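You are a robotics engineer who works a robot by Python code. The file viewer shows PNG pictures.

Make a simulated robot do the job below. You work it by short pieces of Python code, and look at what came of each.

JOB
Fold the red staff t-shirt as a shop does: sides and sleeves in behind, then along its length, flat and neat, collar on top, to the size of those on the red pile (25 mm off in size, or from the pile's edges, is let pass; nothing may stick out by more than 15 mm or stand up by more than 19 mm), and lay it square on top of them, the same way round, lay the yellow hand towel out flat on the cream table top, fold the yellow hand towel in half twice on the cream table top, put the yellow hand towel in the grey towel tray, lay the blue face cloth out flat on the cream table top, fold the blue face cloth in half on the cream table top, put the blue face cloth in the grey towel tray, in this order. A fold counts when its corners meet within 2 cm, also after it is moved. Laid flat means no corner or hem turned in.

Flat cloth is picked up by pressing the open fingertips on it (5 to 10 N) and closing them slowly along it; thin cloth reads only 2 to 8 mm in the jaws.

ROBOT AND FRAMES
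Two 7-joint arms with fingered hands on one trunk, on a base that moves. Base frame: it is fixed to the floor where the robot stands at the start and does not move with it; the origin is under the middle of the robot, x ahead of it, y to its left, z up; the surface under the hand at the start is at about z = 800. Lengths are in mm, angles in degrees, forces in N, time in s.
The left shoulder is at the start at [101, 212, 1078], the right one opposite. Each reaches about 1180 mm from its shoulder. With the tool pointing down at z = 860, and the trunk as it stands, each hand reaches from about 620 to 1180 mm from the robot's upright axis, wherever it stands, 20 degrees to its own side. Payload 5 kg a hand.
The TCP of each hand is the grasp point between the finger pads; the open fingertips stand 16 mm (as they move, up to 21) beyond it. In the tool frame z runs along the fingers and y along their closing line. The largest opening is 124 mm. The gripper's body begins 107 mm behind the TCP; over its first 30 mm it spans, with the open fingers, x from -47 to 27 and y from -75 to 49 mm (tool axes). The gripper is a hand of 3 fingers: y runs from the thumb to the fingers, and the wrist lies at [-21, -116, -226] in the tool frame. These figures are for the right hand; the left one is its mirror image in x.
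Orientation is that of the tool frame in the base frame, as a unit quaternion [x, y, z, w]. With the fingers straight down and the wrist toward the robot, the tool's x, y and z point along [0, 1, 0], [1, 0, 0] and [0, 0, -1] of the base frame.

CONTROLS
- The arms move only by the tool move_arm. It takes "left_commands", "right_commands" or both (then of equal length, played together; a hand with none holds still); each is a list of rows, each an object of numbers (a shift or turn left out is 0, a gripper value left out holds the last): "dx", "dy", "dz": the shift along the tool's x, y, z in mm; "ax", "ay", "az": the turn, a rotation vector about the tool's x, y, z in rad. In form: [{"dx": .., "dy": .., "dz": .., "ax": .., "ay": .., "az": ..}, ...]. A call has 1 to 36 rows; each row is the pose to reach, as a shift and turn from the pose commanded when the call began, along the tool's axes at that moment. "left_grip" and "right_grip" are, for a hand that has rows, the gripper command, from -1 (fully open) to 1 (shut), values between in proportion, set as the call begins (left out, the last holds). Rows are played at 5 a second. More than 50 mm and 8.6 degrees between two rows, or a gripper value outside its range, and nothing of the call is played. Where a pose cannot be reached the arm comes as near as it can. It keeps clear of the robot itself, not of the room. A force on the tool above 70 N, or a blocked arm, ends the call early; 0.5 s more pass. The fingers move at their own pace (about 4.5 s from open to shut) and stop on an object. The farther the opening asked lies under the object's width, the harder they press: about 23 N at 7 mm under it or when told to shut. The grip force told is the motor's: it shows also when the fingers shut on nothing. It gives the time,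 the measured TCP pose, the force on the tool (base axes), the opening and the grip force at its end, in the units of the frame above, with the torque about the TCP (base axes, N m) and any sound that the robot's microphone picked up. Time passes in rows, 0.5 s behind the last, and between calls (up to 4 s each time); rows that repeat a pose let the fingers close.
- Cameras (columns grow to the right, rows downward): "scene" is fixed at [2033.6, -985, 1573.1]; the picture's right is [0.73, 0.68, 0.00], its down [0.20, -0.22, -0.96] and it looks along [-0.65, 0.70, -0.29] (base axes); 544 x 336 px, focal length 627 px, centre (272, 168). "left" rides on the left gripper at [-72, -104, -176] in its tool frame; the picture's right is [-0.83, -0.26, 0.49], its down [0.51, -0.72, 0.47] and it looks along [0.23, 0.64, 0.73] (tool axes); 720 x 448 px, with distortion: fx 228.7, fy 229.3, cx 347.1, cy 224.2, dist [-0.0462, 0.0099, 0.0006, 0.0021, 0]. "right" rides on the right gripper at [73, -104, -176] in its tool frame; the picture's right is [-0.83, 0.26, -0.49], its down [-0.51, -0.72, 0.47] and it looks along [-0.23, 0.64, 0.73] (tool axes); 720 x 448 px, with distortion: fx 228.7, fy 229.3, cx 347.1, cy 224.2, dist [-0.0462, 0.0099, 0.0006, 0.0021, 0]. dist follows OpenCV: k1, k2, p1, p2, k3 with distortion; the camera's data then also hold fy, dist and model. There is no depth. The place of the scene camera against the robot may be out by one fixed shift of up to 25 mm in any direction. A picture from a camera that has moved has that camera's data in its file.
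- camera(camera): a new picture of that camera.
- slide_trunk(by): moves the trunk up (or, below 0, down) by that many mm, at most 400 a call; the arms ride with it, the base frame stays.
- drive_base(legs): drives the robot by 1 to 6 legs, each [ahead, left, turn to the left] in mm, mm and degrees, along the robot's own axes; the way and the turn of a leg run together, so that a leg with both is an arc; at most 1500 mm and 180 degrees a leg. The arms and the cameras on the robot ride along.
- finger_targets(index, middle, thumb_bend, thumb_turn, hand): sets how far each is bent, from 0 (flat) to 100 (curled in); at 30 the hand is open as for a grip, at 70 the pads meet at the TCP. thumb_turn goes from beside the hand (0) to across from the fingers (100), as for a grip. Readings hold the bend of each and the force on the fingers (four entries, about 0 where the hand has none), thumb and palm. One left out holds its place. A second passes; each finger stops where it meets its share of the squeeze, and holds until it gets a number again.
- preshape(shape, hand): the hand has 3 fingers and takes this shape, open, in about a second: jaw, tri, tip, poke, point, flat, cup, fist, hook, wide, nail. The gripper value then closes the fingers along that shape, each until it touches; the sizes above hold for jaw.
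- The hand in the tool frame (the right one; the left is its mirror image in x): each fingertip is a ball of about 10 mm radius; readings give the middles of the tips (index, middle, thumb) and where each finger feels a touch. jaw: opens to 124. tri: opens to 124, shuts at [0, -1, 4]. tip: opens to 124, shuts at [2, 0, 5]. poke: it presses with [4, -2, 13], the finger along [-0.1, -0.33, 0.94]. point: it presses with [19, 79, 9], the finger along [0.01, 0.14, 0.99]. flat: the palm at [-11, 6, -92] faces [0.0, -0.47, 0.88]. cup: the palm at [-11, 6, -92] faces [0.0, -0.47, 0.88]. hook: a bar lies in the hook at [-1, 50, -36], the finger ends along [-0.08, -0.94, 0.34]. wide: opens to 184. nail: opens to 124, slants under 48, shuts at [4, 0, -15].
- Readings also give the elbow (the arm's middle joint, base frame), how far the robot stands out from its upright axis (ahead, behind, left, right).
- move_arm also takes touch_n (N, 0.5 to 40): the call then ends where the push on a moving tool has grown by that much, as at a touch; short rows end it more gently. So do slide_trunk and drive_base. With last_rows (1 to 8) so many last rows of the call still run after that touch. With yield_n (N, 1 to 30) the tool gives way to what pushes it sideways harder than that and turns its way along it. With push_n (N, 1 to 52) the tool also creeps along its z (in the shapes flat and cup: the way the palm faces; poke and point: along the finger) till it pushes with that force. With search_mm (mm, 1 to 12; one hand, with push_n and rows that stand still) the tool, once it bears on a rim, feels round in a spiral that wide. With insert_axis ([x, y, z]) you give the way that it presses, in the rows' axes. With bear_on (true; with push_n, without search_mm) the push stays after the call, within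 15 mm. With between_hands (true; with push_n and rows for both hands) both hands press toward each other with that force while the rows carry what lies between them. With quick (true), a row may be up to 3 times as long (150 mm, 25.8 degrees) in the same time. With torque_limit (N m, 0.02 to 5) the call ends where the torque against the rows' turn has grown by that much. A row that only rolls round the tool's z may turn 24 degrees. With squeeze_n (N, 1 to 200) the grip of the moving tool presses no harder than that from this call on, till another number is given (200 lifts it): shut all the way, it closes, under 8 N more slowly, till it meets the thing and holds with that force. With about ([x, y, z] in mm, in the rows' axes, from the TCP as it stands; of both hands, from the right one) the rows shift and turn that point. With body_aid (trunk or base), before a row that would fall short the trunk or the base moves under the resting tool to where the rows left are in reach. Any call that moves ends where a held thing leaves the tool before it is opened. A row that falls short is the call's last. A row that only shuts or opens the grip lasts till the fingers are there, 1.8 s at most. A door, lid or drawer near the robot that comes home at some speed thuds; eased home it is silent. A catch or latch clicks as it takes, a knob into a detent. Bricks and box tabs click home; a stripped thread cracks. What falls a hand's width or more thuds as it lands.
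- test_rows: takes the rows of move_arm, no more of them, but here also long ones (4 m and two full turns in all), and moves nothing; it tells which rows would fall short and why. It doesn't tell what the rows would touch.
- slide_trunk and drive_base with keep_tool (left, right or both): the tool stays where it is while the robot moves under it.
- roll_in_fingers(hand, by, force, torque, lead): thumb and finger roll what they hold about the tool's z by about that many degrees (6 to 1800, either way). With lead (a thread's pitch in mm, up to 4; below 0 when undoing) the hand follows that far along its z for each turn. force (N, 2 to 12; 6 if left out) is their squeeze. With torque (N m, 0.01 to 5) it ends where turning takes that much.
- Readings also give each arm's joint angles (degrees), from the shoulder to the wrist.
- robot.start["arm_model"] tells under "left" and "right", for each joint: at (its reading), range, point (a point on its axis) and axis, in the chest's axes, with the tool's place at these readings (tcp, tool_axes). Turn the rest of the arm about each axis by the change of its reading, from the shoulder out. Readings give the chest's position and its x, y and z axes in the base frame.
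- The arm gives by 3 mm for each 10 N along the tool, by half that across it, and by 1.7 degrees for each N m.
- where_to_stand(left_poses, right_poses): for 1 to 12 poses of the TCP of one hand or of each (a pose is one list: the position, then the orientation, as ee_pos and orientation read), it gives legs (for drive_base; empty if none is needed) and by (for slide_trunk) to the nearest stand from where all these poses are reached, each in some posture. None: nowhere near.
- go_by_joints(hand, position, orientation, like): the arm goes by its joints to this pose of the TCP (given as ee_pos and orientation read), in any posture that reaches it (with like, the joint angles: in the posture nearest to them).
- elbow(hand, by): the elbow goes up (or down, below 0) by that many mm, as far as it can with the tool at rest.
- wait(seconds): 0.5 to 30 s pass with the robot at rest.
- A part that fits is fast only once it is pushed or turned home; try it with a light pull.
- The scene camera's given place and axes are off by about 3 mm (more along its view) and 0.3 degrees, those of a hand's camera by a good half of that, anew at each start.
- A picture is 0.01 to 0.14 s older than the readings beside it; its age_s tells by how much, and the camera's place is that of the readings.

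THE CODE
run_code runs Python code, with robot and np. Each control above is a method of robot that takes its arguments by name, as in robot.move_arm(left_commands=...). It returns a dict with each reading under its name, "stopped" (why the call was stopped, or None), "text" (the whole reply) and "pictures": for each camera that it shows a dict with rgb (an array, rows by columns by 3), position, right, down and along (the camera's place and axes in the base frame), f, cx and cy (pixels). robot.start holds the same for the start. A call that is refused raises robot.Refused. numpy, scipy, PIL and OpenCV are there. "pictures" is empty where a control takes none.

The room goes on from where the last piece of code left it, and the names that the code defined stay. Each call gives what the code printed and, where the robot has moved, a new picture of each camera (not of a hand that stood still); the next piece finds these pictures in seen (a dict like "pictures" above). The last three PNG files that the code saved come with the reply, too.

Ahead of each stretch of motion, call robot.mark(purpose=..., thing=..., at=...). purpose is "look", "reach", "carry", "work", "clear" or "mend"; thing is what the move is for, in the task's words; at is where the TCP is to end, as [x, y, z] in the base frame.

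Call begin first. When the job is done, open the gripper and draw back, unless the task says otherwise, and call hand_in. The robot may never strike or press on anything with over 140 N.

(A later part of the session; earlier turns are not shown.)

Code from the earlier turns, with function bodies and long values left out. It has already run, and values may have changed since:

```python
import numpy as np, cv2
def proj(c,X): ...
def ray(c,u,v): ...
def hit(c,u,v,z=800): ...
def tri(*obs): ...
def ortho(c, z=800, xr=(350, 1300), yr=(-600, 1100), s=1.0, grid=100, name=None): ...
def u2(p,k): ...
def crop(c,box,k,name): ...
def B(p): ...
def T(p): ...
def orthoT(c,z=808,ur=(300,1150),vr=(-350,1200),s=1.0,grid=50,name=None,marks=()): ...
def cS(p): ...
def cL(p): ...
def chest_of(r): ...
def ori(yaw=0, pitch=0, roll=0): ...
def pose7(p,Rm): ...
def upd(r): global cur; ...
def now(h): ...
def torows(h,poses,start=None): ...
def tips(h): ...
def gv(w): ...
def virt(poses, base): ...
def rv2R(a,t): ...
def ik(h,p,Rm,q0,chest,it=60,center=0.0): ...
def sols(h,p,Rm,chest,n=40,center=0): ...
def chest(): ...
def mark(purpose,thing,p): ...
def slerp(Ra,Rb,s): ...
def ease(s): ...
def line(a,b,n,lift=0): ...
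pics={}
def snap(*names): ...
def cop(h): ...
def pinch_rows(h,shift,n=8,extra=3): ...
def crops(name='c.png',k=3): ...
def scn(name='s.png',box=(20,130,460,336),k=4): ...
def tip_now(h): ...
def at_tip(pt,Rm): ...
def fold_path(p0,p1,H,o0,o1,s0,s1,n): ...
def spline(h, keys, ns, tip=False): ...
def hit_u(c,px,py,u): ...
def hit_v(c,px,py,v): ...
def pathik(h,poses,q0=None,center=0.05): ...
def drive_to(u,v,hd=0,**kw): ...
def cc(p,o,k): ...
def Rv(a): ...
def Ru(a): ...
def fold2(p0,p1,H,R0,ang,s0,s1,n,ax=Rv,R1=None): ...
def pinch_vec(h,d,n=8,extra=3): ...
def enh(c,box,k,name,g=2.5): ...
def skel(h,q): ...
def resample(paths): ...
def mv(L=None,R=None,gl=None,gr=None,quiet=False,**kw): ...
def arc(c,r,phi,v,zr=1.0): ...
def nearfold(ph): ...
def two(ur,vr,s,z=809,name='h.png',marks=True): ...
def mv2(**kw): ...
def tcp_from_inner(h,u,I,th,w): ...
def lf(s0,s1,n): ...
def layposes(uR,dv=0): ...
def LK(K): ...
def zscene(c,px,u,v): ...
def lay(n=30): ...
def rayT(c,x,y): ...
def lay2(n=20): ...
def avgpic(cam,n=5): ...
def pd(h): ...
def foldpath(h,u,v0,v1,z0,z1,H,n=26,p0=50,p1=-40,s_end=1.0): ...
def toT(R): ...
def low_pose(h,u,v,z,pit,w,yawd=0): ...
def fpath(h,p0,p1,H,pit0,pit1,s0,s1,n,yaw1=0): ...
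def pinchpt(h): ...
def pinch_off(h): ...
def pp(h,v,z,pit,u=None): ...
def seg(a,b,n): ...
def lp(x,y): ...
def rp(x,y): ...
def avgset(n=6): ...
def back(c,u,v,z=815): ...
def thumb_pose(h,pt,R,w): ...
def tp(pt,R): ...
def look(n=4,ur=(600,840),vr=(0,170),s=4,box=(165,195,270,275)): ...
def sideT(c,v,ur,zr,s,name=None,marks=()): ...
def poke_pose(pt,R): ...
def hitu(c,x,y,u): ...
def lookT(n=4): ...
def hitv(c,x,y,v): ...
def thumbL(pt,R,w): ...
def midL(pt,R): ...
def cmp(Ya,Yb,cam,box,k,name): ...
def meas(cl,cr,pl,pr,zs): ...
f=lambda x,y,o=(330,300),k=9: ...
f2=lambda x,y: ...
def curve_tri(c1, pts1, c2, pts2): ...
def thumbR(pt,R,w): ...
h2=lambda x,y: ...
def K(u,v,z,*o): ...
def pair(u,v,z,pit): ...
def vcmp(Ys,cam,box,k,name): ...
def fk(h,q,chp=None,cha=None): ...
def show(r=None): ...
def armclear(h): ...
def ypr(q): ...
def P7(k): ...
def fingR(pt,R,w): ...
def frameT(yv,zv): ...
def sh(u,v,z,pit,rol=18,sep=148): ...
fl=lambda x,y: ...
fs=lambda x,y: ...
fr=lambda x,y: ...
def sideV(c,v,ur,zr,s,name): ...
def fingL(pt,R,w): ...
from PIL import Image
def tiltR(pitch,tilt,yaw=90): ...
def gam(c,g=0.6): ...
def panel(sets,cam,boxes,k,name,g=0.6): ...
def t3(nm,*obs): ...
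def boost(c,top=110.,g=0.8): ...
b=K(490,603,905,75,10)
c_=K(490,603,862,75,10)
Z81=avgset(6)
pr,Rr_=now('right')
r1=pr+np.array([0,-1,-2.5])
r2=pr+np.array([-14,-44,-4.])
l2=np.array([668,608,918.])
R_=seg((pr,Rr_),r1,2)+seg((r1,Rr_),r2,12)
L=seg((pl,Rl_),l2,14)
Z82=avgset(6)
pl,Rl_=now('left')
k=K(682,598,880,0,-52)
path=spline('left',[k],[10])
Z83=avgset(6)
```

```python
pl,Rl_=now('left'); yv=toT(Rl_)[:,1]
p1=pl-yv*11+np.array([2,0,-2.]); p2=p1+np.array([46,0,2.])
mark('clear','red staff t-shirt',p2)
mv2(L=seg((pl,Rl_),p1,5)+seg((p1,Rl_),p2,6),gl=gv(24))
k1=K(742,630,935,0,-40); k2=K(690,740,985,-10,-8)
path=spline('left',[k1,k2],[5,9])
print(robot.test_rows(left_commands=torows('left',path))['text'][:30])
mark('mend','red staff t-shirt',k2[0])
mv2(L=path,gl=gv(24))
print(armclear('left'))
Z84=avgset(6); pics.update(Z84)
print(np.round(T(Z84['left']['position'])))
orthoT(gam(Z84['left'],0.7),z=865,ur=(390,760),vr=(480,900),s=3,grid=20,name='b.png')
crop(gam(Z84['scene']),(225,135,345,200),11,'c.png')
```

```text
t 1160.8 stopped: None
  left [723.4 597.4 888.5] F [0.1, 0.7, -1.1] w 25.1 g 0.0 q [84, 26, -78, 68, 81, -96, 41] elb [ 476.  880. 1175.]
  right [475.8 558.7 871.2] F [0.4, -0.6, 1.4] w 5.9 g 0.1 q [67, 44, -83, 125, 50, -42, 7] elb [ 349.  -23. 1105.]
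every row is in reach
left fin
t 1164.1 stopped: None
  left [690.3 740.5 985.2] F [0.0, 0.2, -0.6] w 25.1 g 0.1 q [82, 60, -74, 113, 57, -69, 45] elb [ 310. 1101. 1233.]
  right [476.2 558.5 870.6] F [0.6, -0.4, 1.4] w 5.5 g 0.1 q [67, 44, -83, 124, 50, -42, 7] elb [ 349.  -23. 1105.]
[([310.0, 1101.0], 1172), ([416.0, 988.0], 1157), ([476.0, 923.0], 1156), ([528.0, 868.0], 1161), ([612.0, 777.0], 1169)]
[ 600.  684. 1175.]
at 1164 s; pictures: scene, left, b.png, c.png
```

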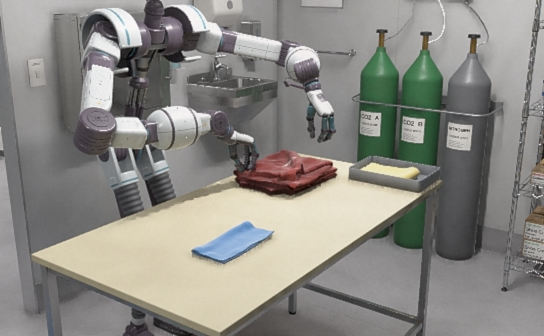

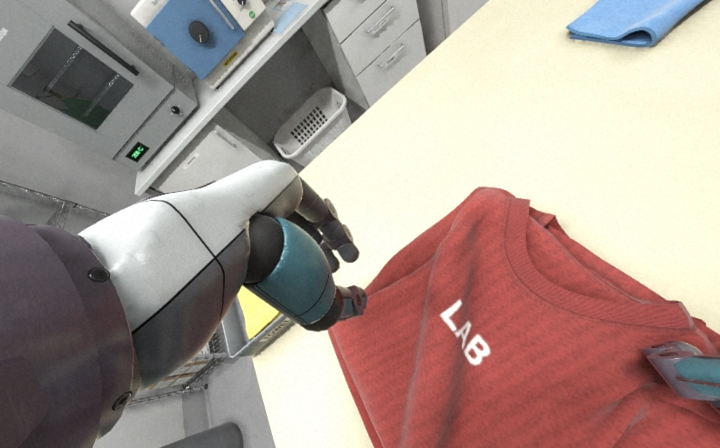

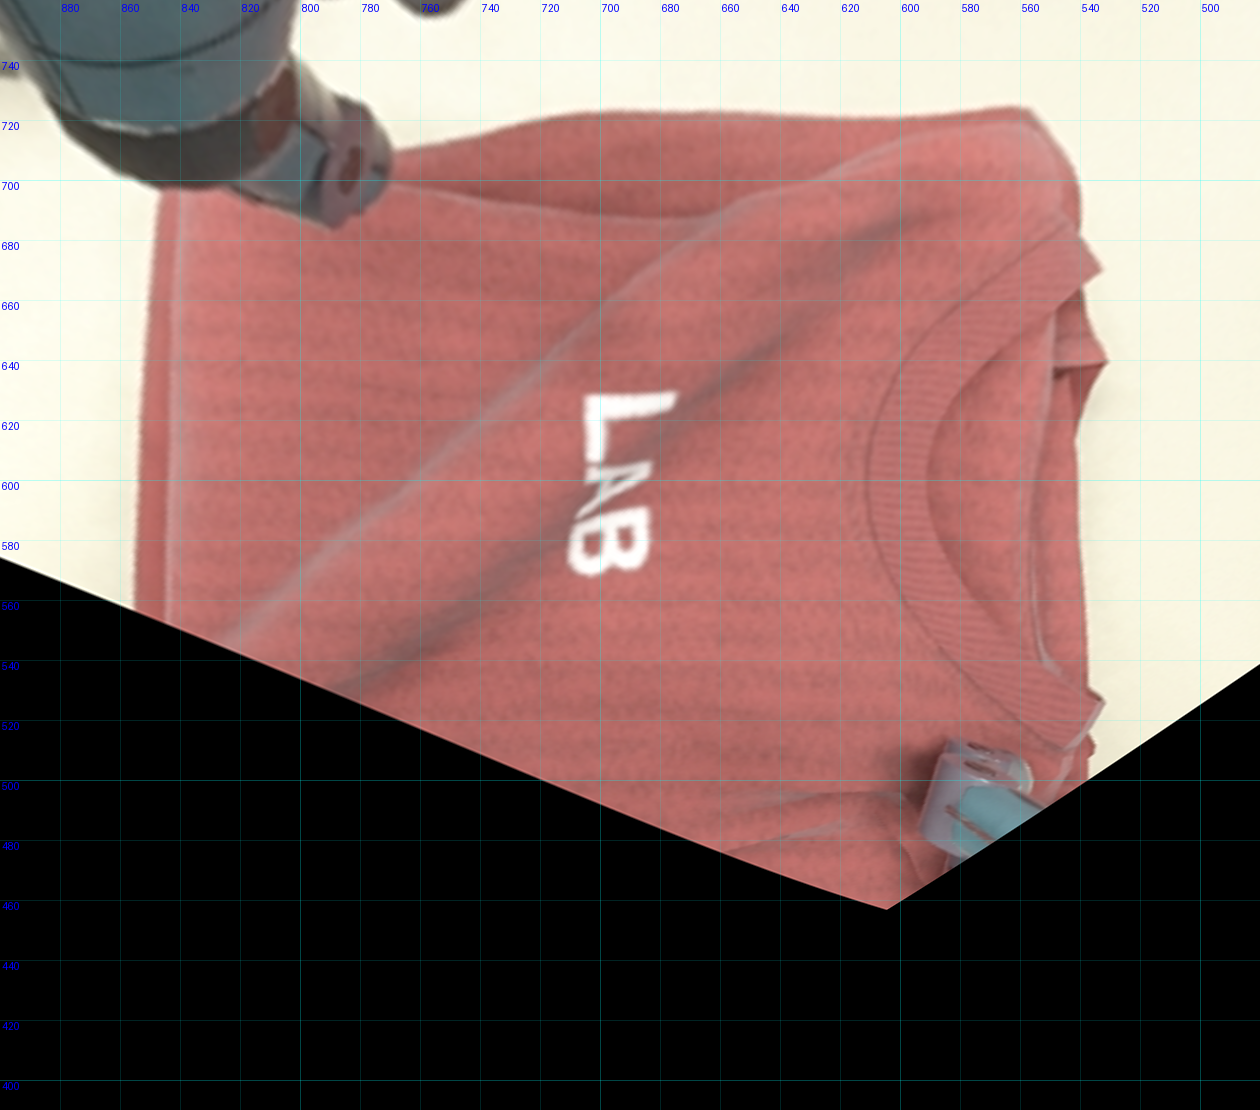

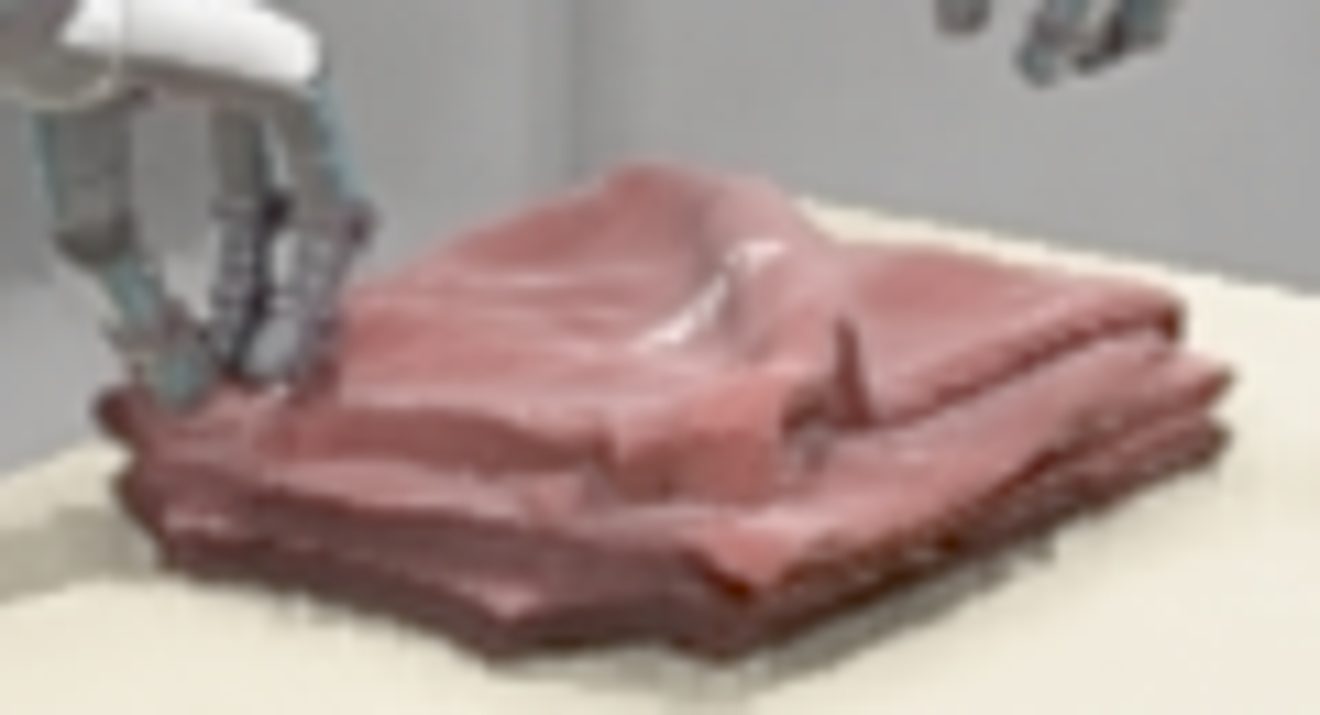

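```python
a=K(648,772,905,-20,0); b=K(648,772,858,-20,0)
path=spline('left',[a],[7])
mark('mend','red staff t-shirt',b[0])
mv2(L=path,gl=gv(14))
r=mv(L=seg(a,b[0],16),touch_n=0.9)
pl,Rl_=now('left'); print(np.round(pl,1))
l1=pl+np.array([1,1,-1.5]); l2=pl+np.array([25,28,-1.5])
r=mv(L=seg((pl,Rl_),l1,1)+seg((l1,Rl_),l2,10),touch_n=3)
Z85=avgset(6); pics.update(Z85)
orthoT(gam(Z85['left'],0.7),z=865,ur=(390,760),vr=(480,900),s=3,grid=20,name='b.png')
crop(gam(Z85['scene']),(225,135,345,200),11,'c.png')
```

```text
t 1165.8 stopped: None
  left [648.6 772.5 905. ] F [0.3, 0.0, -0.9] w 11.6 g 0.0 q [72, 68, -77, 117, 47, -48, 40] elb [ 239. 1136. 1225.]
  right [476.2 558.5 870.7] F [0.4, -0.5, 1.3] w 5.7 g 0.1 q [67, 44, -83, 124, 50, -42, 7] elb [ 348.  -23. 1105.]
t 1169.0 stopped: stopped in row 14 (left hand): the force on the tool changed by as much as was asked; the commanded pose now lies on the row's line, as far along as the tool got
  left [647.8 771.1 868.4] F [0.3, 0.0, -0.1] w 14.6 g 0.0 q [69, 67, -77, 114, 44, -45, 41] elb [ 241. 1131. 1209.]
  right [476.1 558.1 870.2] F [0.1, -0.7, 1.4] w 5.3 g 0.0 q [67, 44, -83, 124, 50, -42, 7] elb [ 348.  -23. 1105.]
!! stopped in row 14 (left hand): the force on the tool changed by as much as was asked; the commanded pose now lies on the row's line, as far along as the tool got []
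[647.8 771.1 868.4]
t 1171.6 stopped: None
  left [672.5 799.2 867.4] F [-0.7, -1.6, 0.8] w 12.9 g 0.1 q [70, 67, -77, 110, 49, -43, 35] elb [ 242. 1132. 1213.]
  right [476.  558.  870.5] F [0.5, -0.5, 1.3] w 7.0 g 0.1 q [67, 44, -83, 124, 50, -42, 7] elb [ 349.  -23. 1105.]
at 1172 s; pictures: scene, left, b.png, c.png
```

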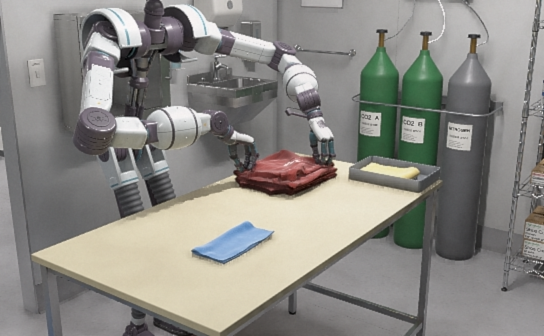

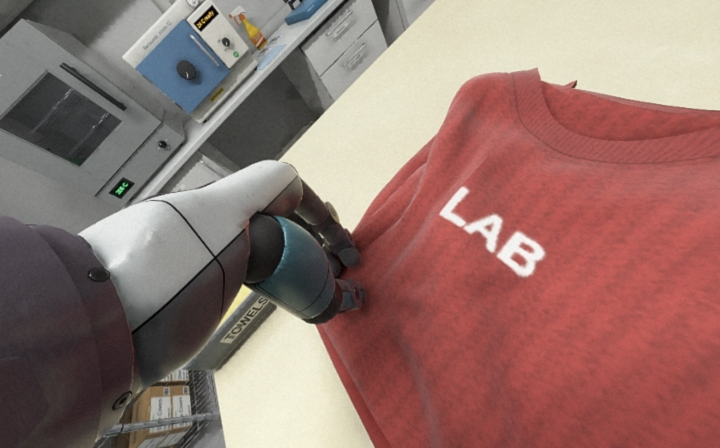

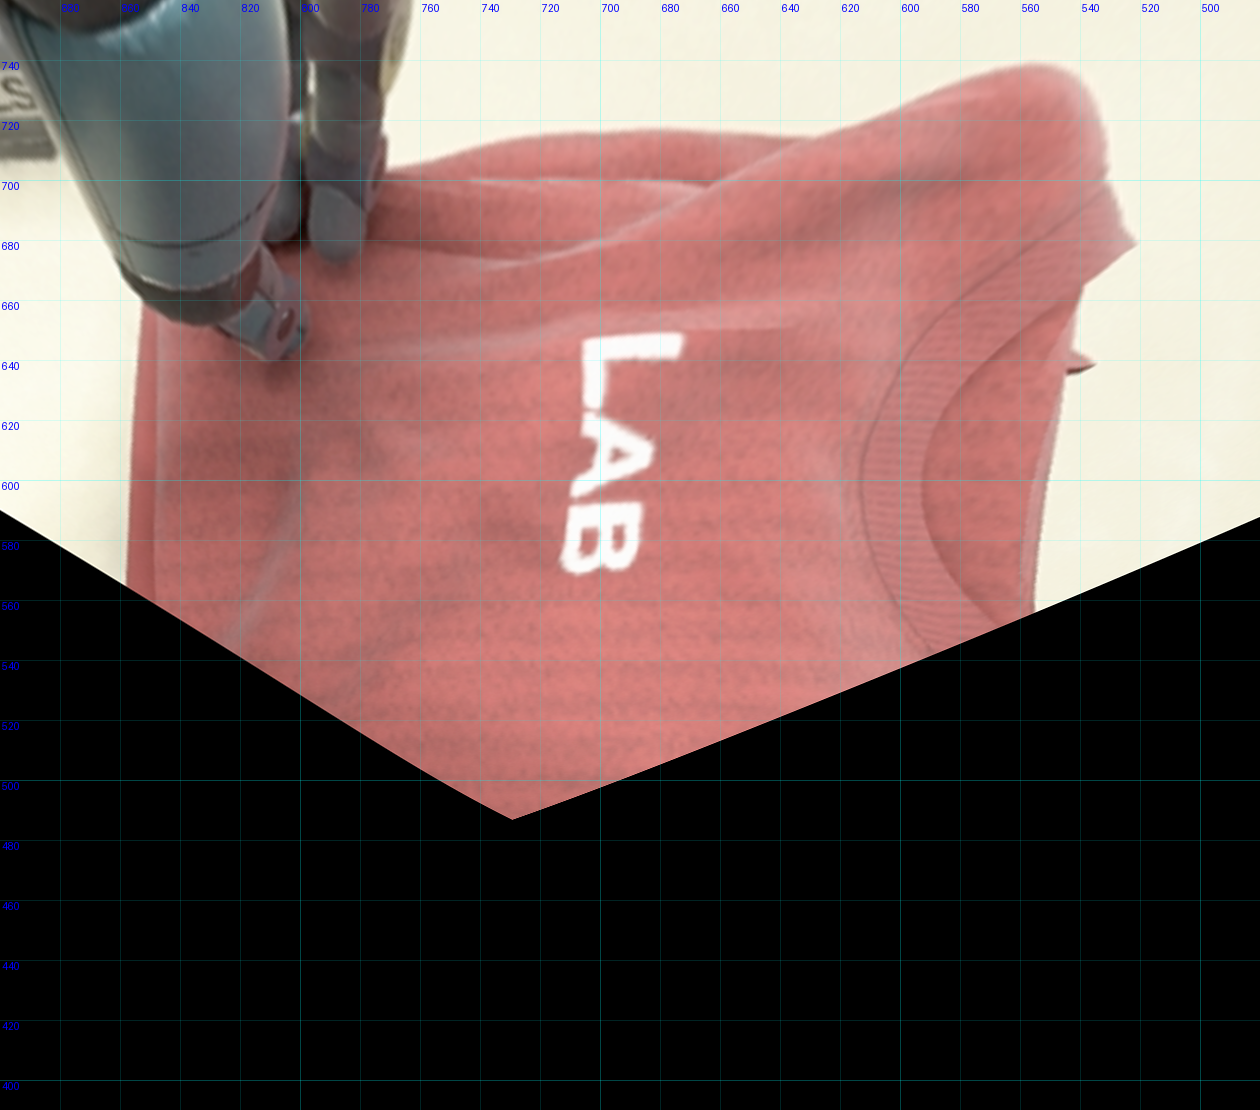

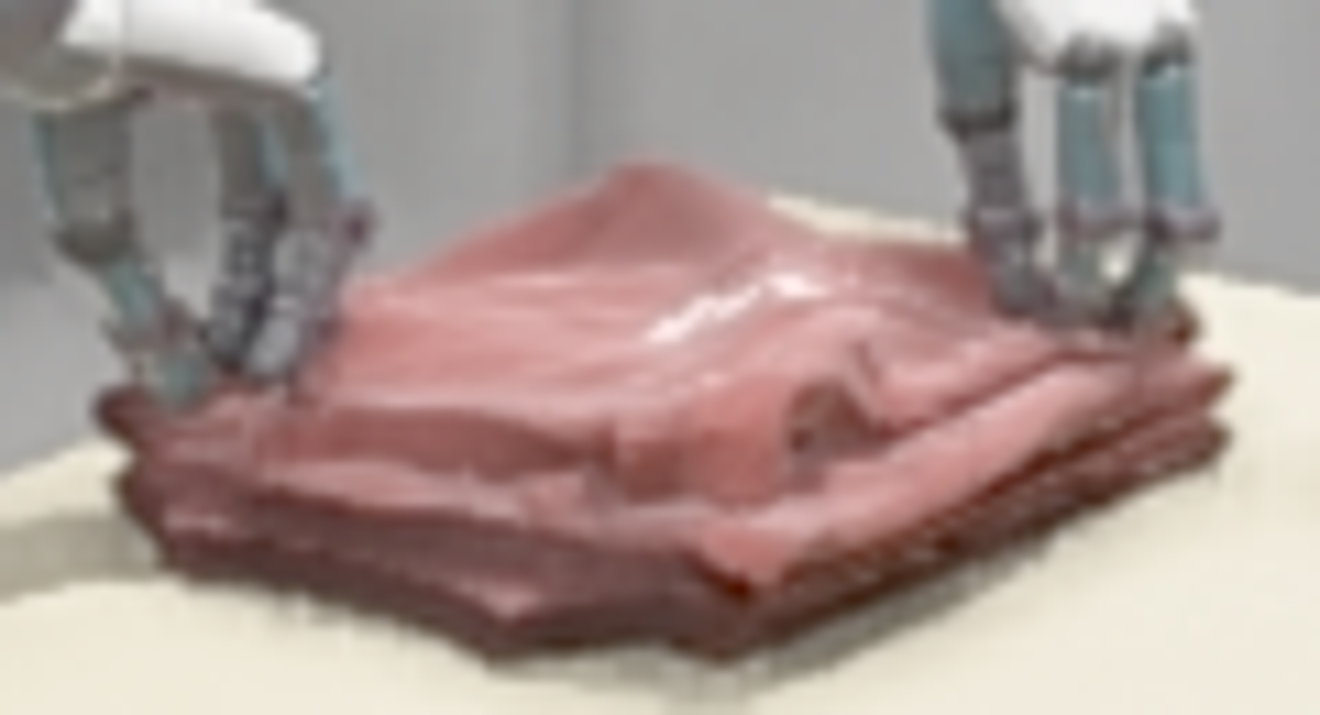

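```python
pl,Rl_=now('left'); pr,Rr_=now('right')
k1=(pl+np.array([-2,-2,25.]),Rl_); k2=K(600,800,985,-75,5)
q1=(pr+np.array([0,0,25.]),Rr_); q2=K(640,470,935,88,30)
L=spline('left',[k1,k2],[4,10]); R_=spline('right',[q1,q2],[4,10])
print(robot.test_rows(left_commands=torows('left',L),right_commands=torows('right',R_))['text'][:30])
mark('mend','red staff t-shirt',k2[0])
mv2(L=L,R=R_)
print(armclear('left'),armclear('right'))
Z86=avgset(8); pics.update(Z86)
print(np.round(T(Z86['left']['position'])),np.round(T(Z86['right']['position'])))
sideT(gam(Z86['right'],0.6),560,(390,760),(800,950),3.7,name='a.png')
orthoT(gam(Z86['left'],0.7),z=865,ur=(390,760),vr=(480,900),s=3,grid=20,name='b.png')
crop(gam(Z86['scene']),(225,135,345,200),11,'c.png')
```

```text
every row is in reach
left fin
t 1175.3 stopped: None
  left [599.9 799.6 984.6] F [0.1, 0.0, -1.0] w 12.5 g 0.0 q [77, 74, -73, 110, 111, -52, -53] elb [ 208. 1156. 1267.]
  right [640.6 470.4 935.3] F [0.3, -0.3, 1.0] w 7.0 g 0.1 q [66, 47, -68, 99, 123, -43, -71] elb [ 336.  -46. 1123.]
[([207.0, 1156.0], 1207), ([339.0, 1079.0], 1171), ([415.0, 1035.0], 1158), ([479.0, 997.0], 1153), ([585.0, 935.0], 1145)] [([335.0, -47.0], 1063), ([447.0, 60.0], 1033), ([510.0, 121.0], 1023), ([565.0, 172.0], 1021), ([654.0, 257.0], 1017)]
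[ 499.  895. 1152.] [ 562.  295. 1036.]
at 1175 s; pictures: scene, right, left, a.png, b.png, c.png
```

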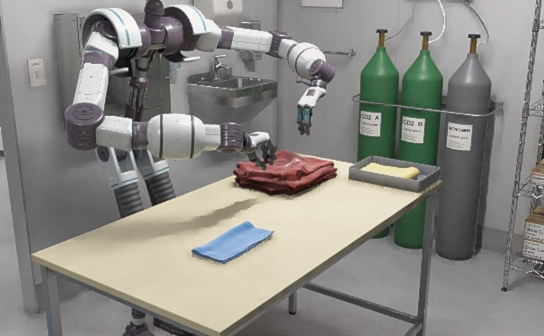

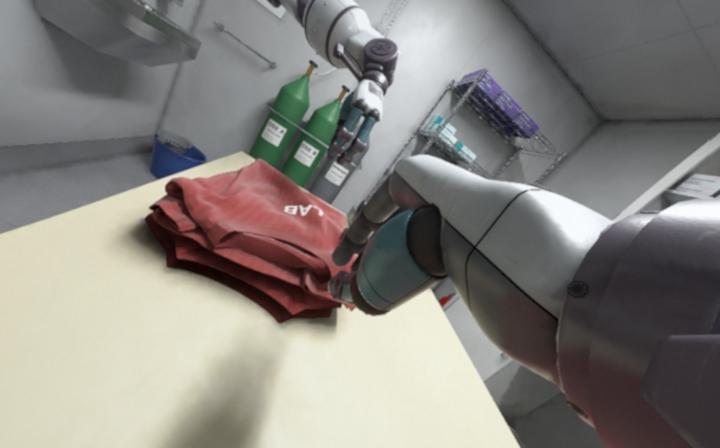

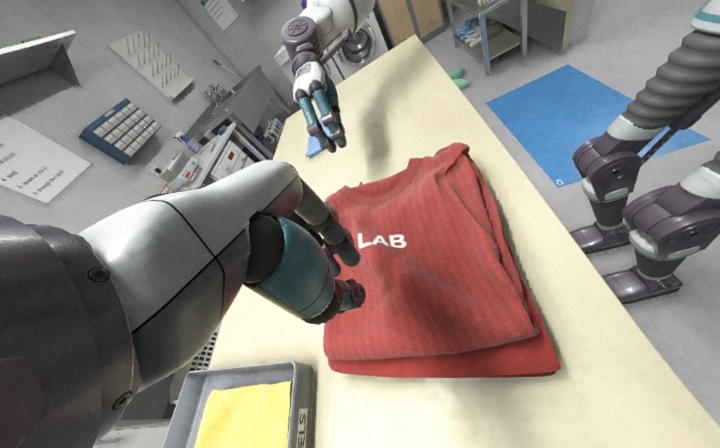

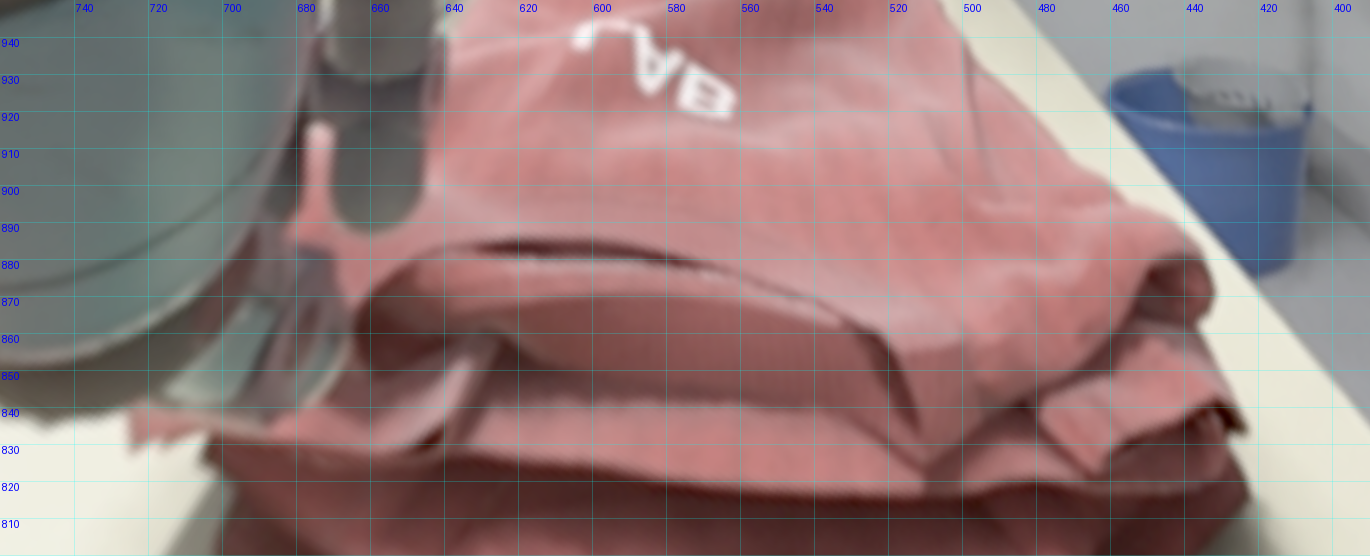

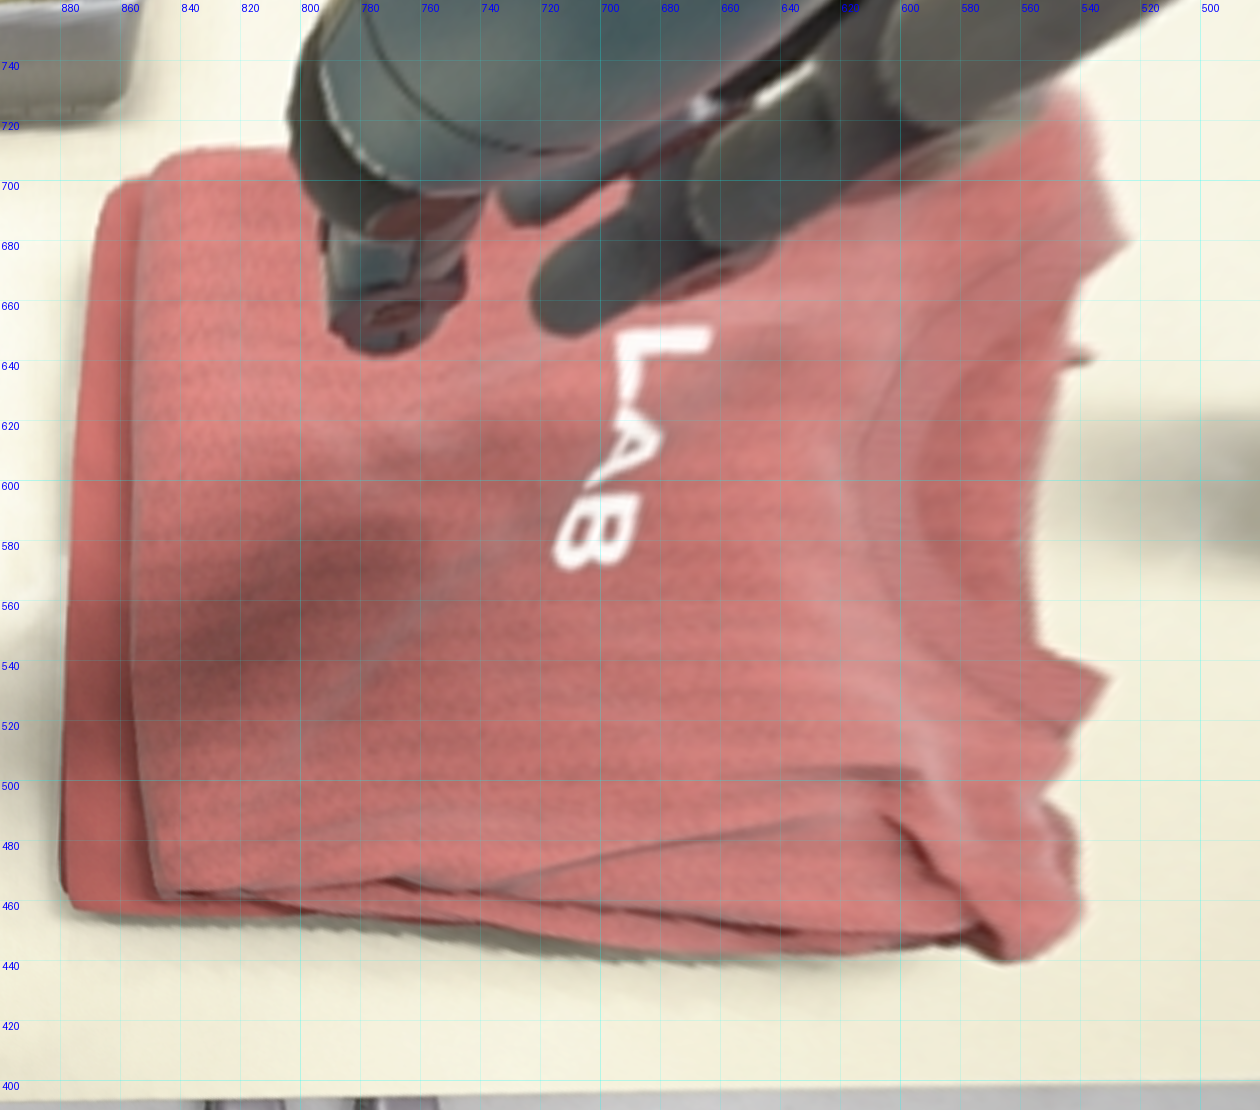

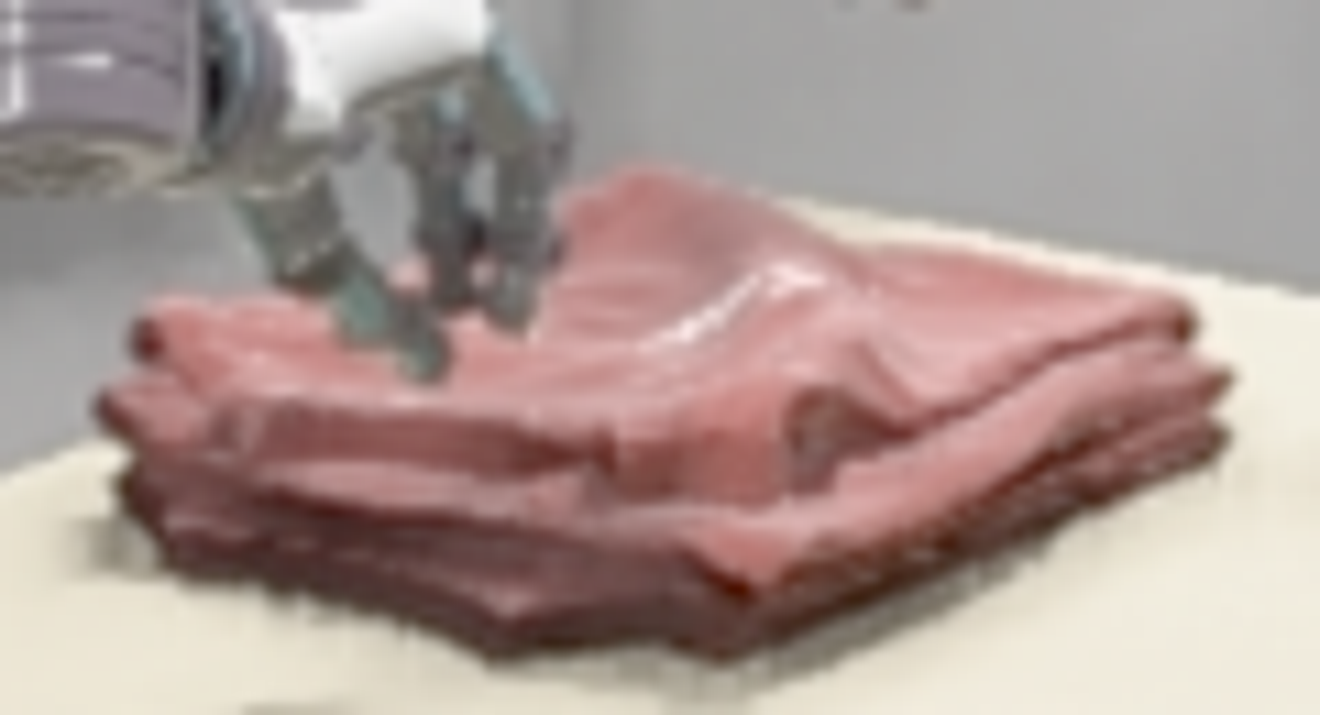

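```python
a=K(530,806,930,-80,0); b=K(530,806,858,-80,0)
q=K(765,455,925,84,30)
L=spline('left',[a],[7]); R_=spline('right',[q],[7])
print(robot.test_rows(left_commands=torows('left',L+seg(a,b[0],4)))['text'][:30])
mark('mend','red staff t-shirt',b[0])
mv2(L=L,R=R_)
r=mv(L=seg(a,b[0],22),touch_n=0.9)
pl,Rl_=now('left'); print(np.round(pl,1))
l1=pl+np.array([0,1,-1.]); l2=pl+np.array([0,28,-1.])
r=mv(L=seg((pl,Rl_),l1,1)+seg((l1,Rl_),l2,9),touch_n=2.5)
Z87=avgset(8); pics.update(Z87)
print(armclear('left'))
sideT(gam(Z87['right'],0.6),560,(420,770),(800,950),3.9,name='a.png')
orthoT(gam(Z87['left'],0.7),z=865,ur=(390,760),vr=(480,920),s=2.8,grid=20,name='b.png')
crop(gam(Z87['scene']),(225,135,345,200),11,'c.png')
```

```text
every row is in reach
left fin
t 1177.2 stopped: None
  left [530.  805.9 929.7] F [0.1, 0.1, -1.2] w 12.5 g 0.0 q [73, 78, -76, 116, 106, -51, -55] elb [ 177. 1166. 1269.]
  right [764.8 454.7 924.9] F [0.2, -0.3, 0.8] w 7.0 g 0.0 q [70, 38, -66, 79, 127, -50, -76] elb [ 390.   12. 1117.]
t 1178.5 stopped: stopped in row 4 (left hand): the force on the tool changed by as much as was asked; the commanded pose now lies on the row's line, as far along as the tool got
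  left [530.4 805.8 926.7] F [0.2, -0.1, -0.9] w 12.5 g 0.0 q [72, 77, -76, 116, 106, -51, -55] elb [ 179. 1165. 1268.]
  right [764.8 454.6 924.7] F [0.5, -0.4, 0.8] w 7.0 g 0.1 q [70, 38, -66, 79, 127, -50, -76] elb [ 390.   12. 1117.]
!! stopped in row 4 (left hand): the force on the tool changed by as much as was asked; the commanded pose now lies on the row's line, as far along as the tool got []
[530.4 805.8 926.7]
t 1180.8 stopped: None
  left [529.8 834.6 925.8] F [-0.1, 0.1, -1.1] w 12.5 g 0.1 q [71, 79, -75, 114, 109, -52, -60] elb [ 165. 1170. 1275.]
  right [764.8 454.7 924.7] F [0.5, -0.4, 1.0] w 7.0 g 0.0 q [70, 38, -66, 79, 127, -50, -76] elb [ 390.   12. 1117.]
[([165.0, 1169.0], 1215), ([293.0, 1093.0], 1159), ([366.0, 1050.0], 1135), ([428.0, 1012.0], 1121), ([530.0, 951.0], 1096)]
at 1181 s; pictures: scene, right, left, a.png, b.png, c.png
```

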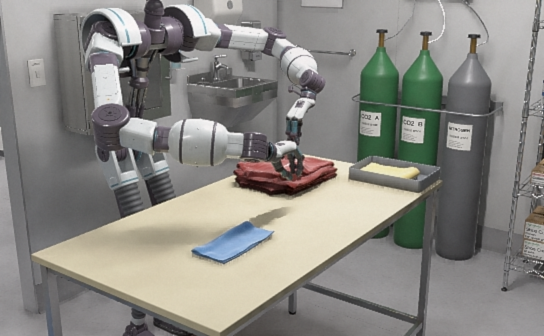

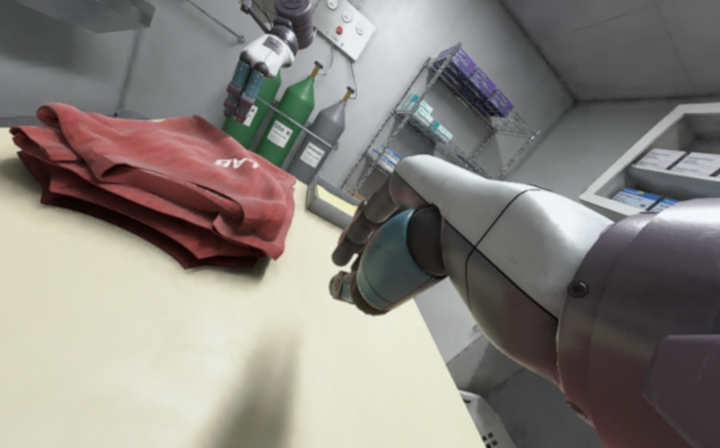

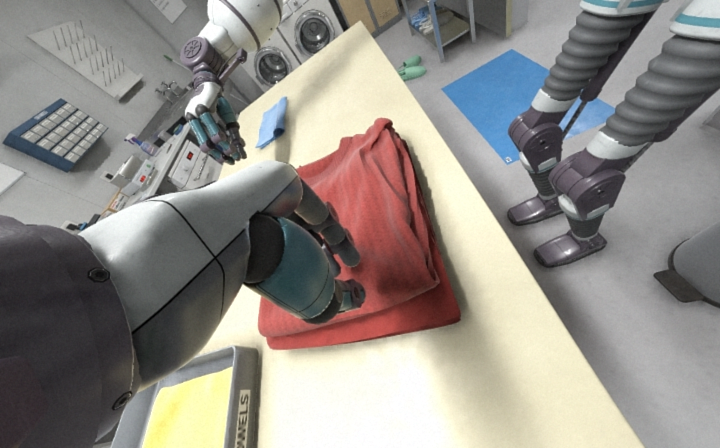

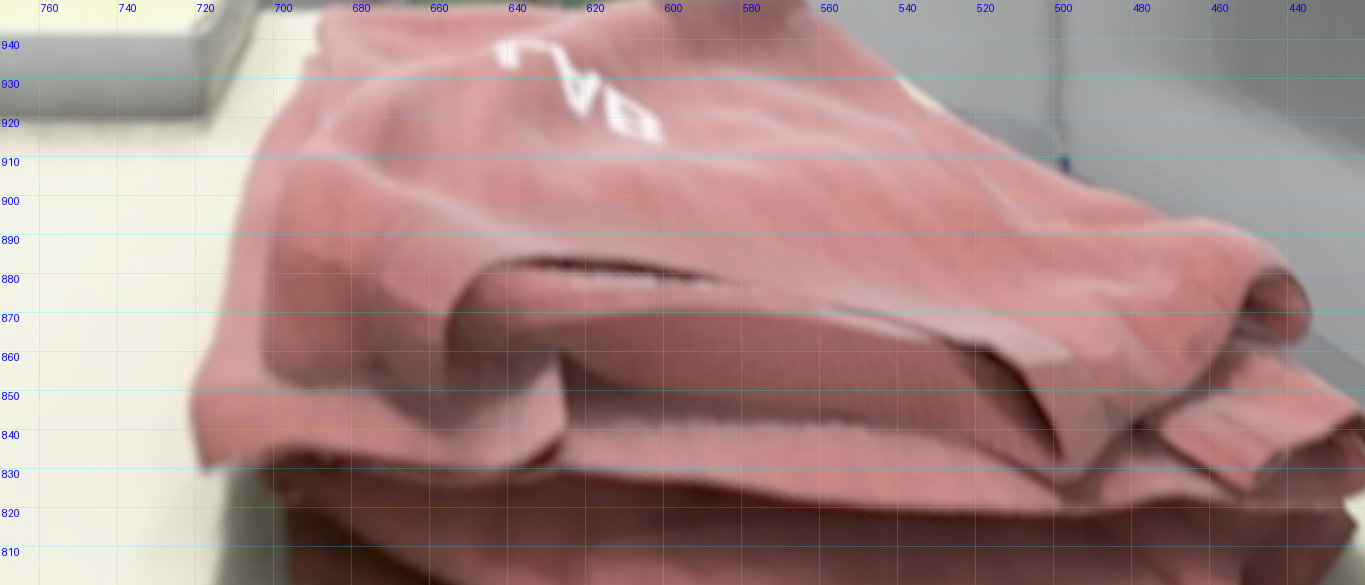

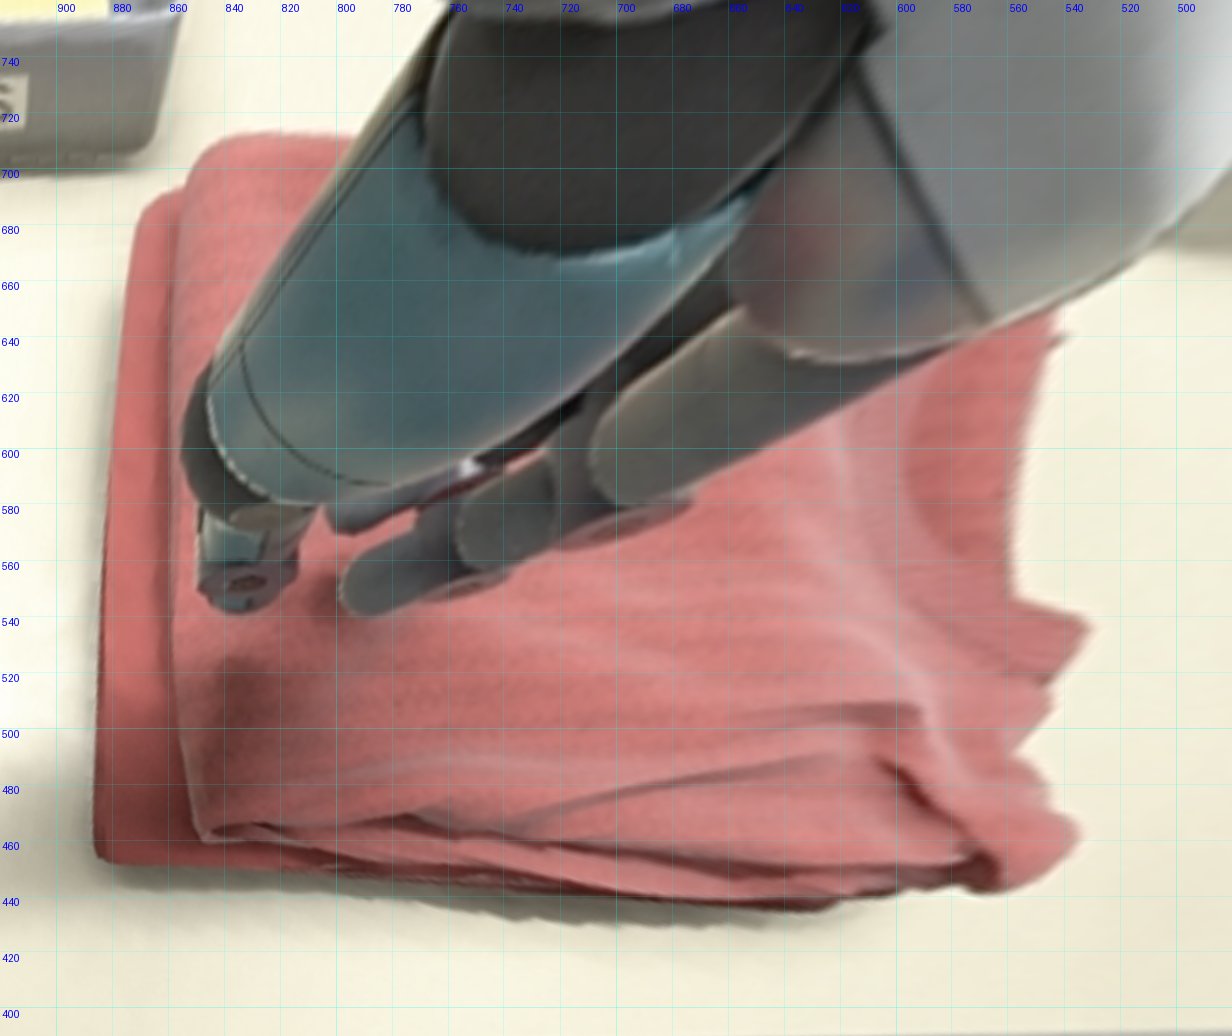

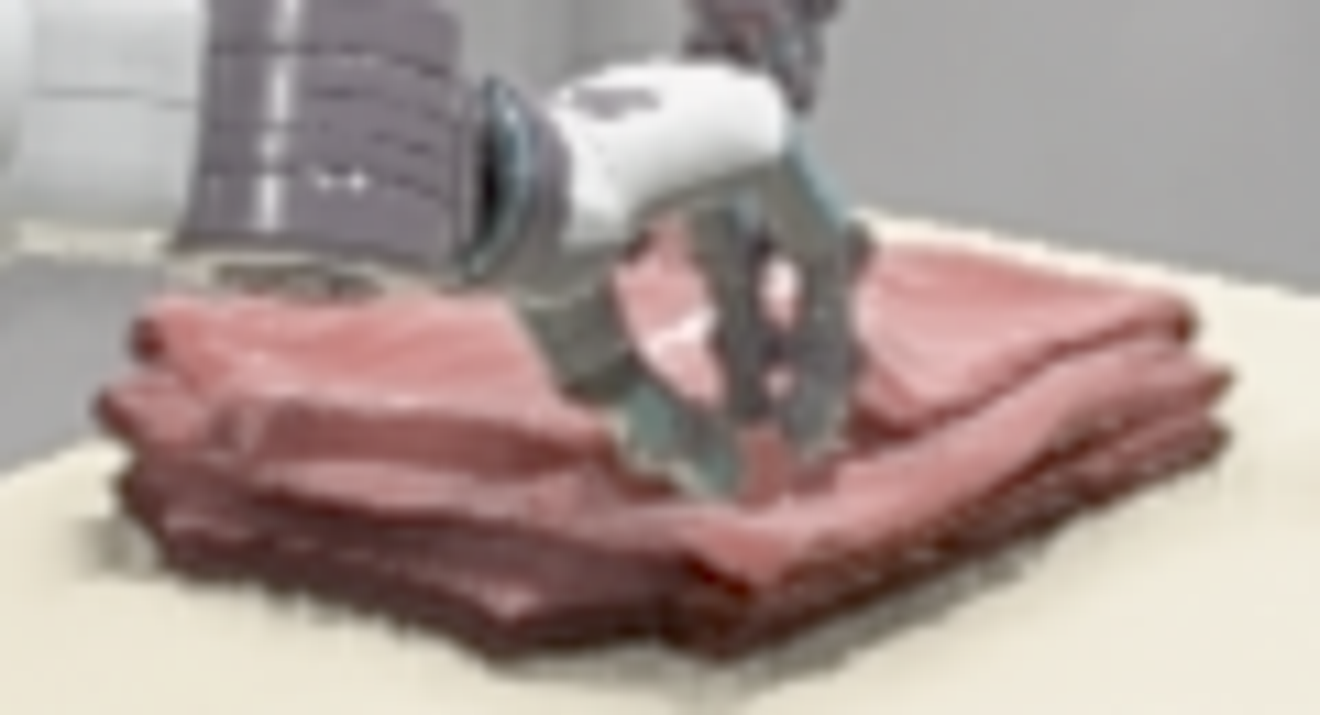

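```python
a=K(530,804,905,-80,0); b=K(530,804,880,-80,0); c_=K(530,804,862,-80,0)
mark('mend','red staff t-shirt',c_[0])
mv2(L=spline('left',[a,b],[4,4]))
r=mv(L=seg(b,c_[0],9),touch_n=1.3)
pl,Rl_=now('left'); print(np.round(pl,1))
assert pl[2]<876
l2=pl+np.array([0,26,0.])
r=mv(L=seg((pl,Rl_),l2,9),touch_n=2.5)
Z88=avgset(8); pics.update(Z88)
sideT(gam(Z88['right'],0.6),560,(420,770),(800,980),3.9,name='a.png')
orthoT(gam(Z88['left'],0.7),z=865,ur=(390,760),vr=(480,920),s=2.8,grid=20,name='b.png')
```

```text
t 1182.7 stopped: None
  left [529.6 803.  879.3] F [0.1, -0.1, -0.9] w 12.5 g 0.0 q [68, 75, -76, 113, 104, -48, -57] elb [ 187. 1160. 1248.]
  right [764.9 454.7 924.7] F [0.5, -0.2, 0.8] w 7.0 g 0.1 q [70, 38, -66, 79, 127, -50, -76] elb [ 390.   12. 1117.]
t 1184.9 stopped: stopped in row 8 (left hand): the force on the tool changed by as much as was asked; the commanded pose now lies on the row's line, as far along as the tool got
  left [530.7 804.7 867.9] F [0.3, -0.1, 0.2] w 13.7 g 0.0 q [67, 75, -77, 112, 104, -47, -58] elb [ 189. 1158. 1243.]
  right [764.8 454.7 924.7] F [0.3, -0.5, 0.9] w 7.0 g 0.1 q [70, 38, -66, 79, 127, -50, -76] elb [ 390.   12. 1117.]
!! stopped in row 8 (left hand): the force on the tool changed by as much as was asked; the commanded pose now lies on the row's line, as far along as the tool got []
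[530.7 804.7 867.9]
t 1187.2 stopped: None
  left [530.7 830.5 867.8] F [0.1, -0.9, -0.3] w 14.8 g 0.0 q [66, 76, -76, 110, 107, -48, -62] elb [ 177. 1163. 1250.]
  right [764.9 454.6 924.7] F [0.4, -0.3, 0.9] w 7.0 g 0.0 q [70, 38, -66, 79, 127, -50, -76] elb [ 390.   12. 1117.]
at 1187 s; pictures: scene, left, a.png, b.png
```

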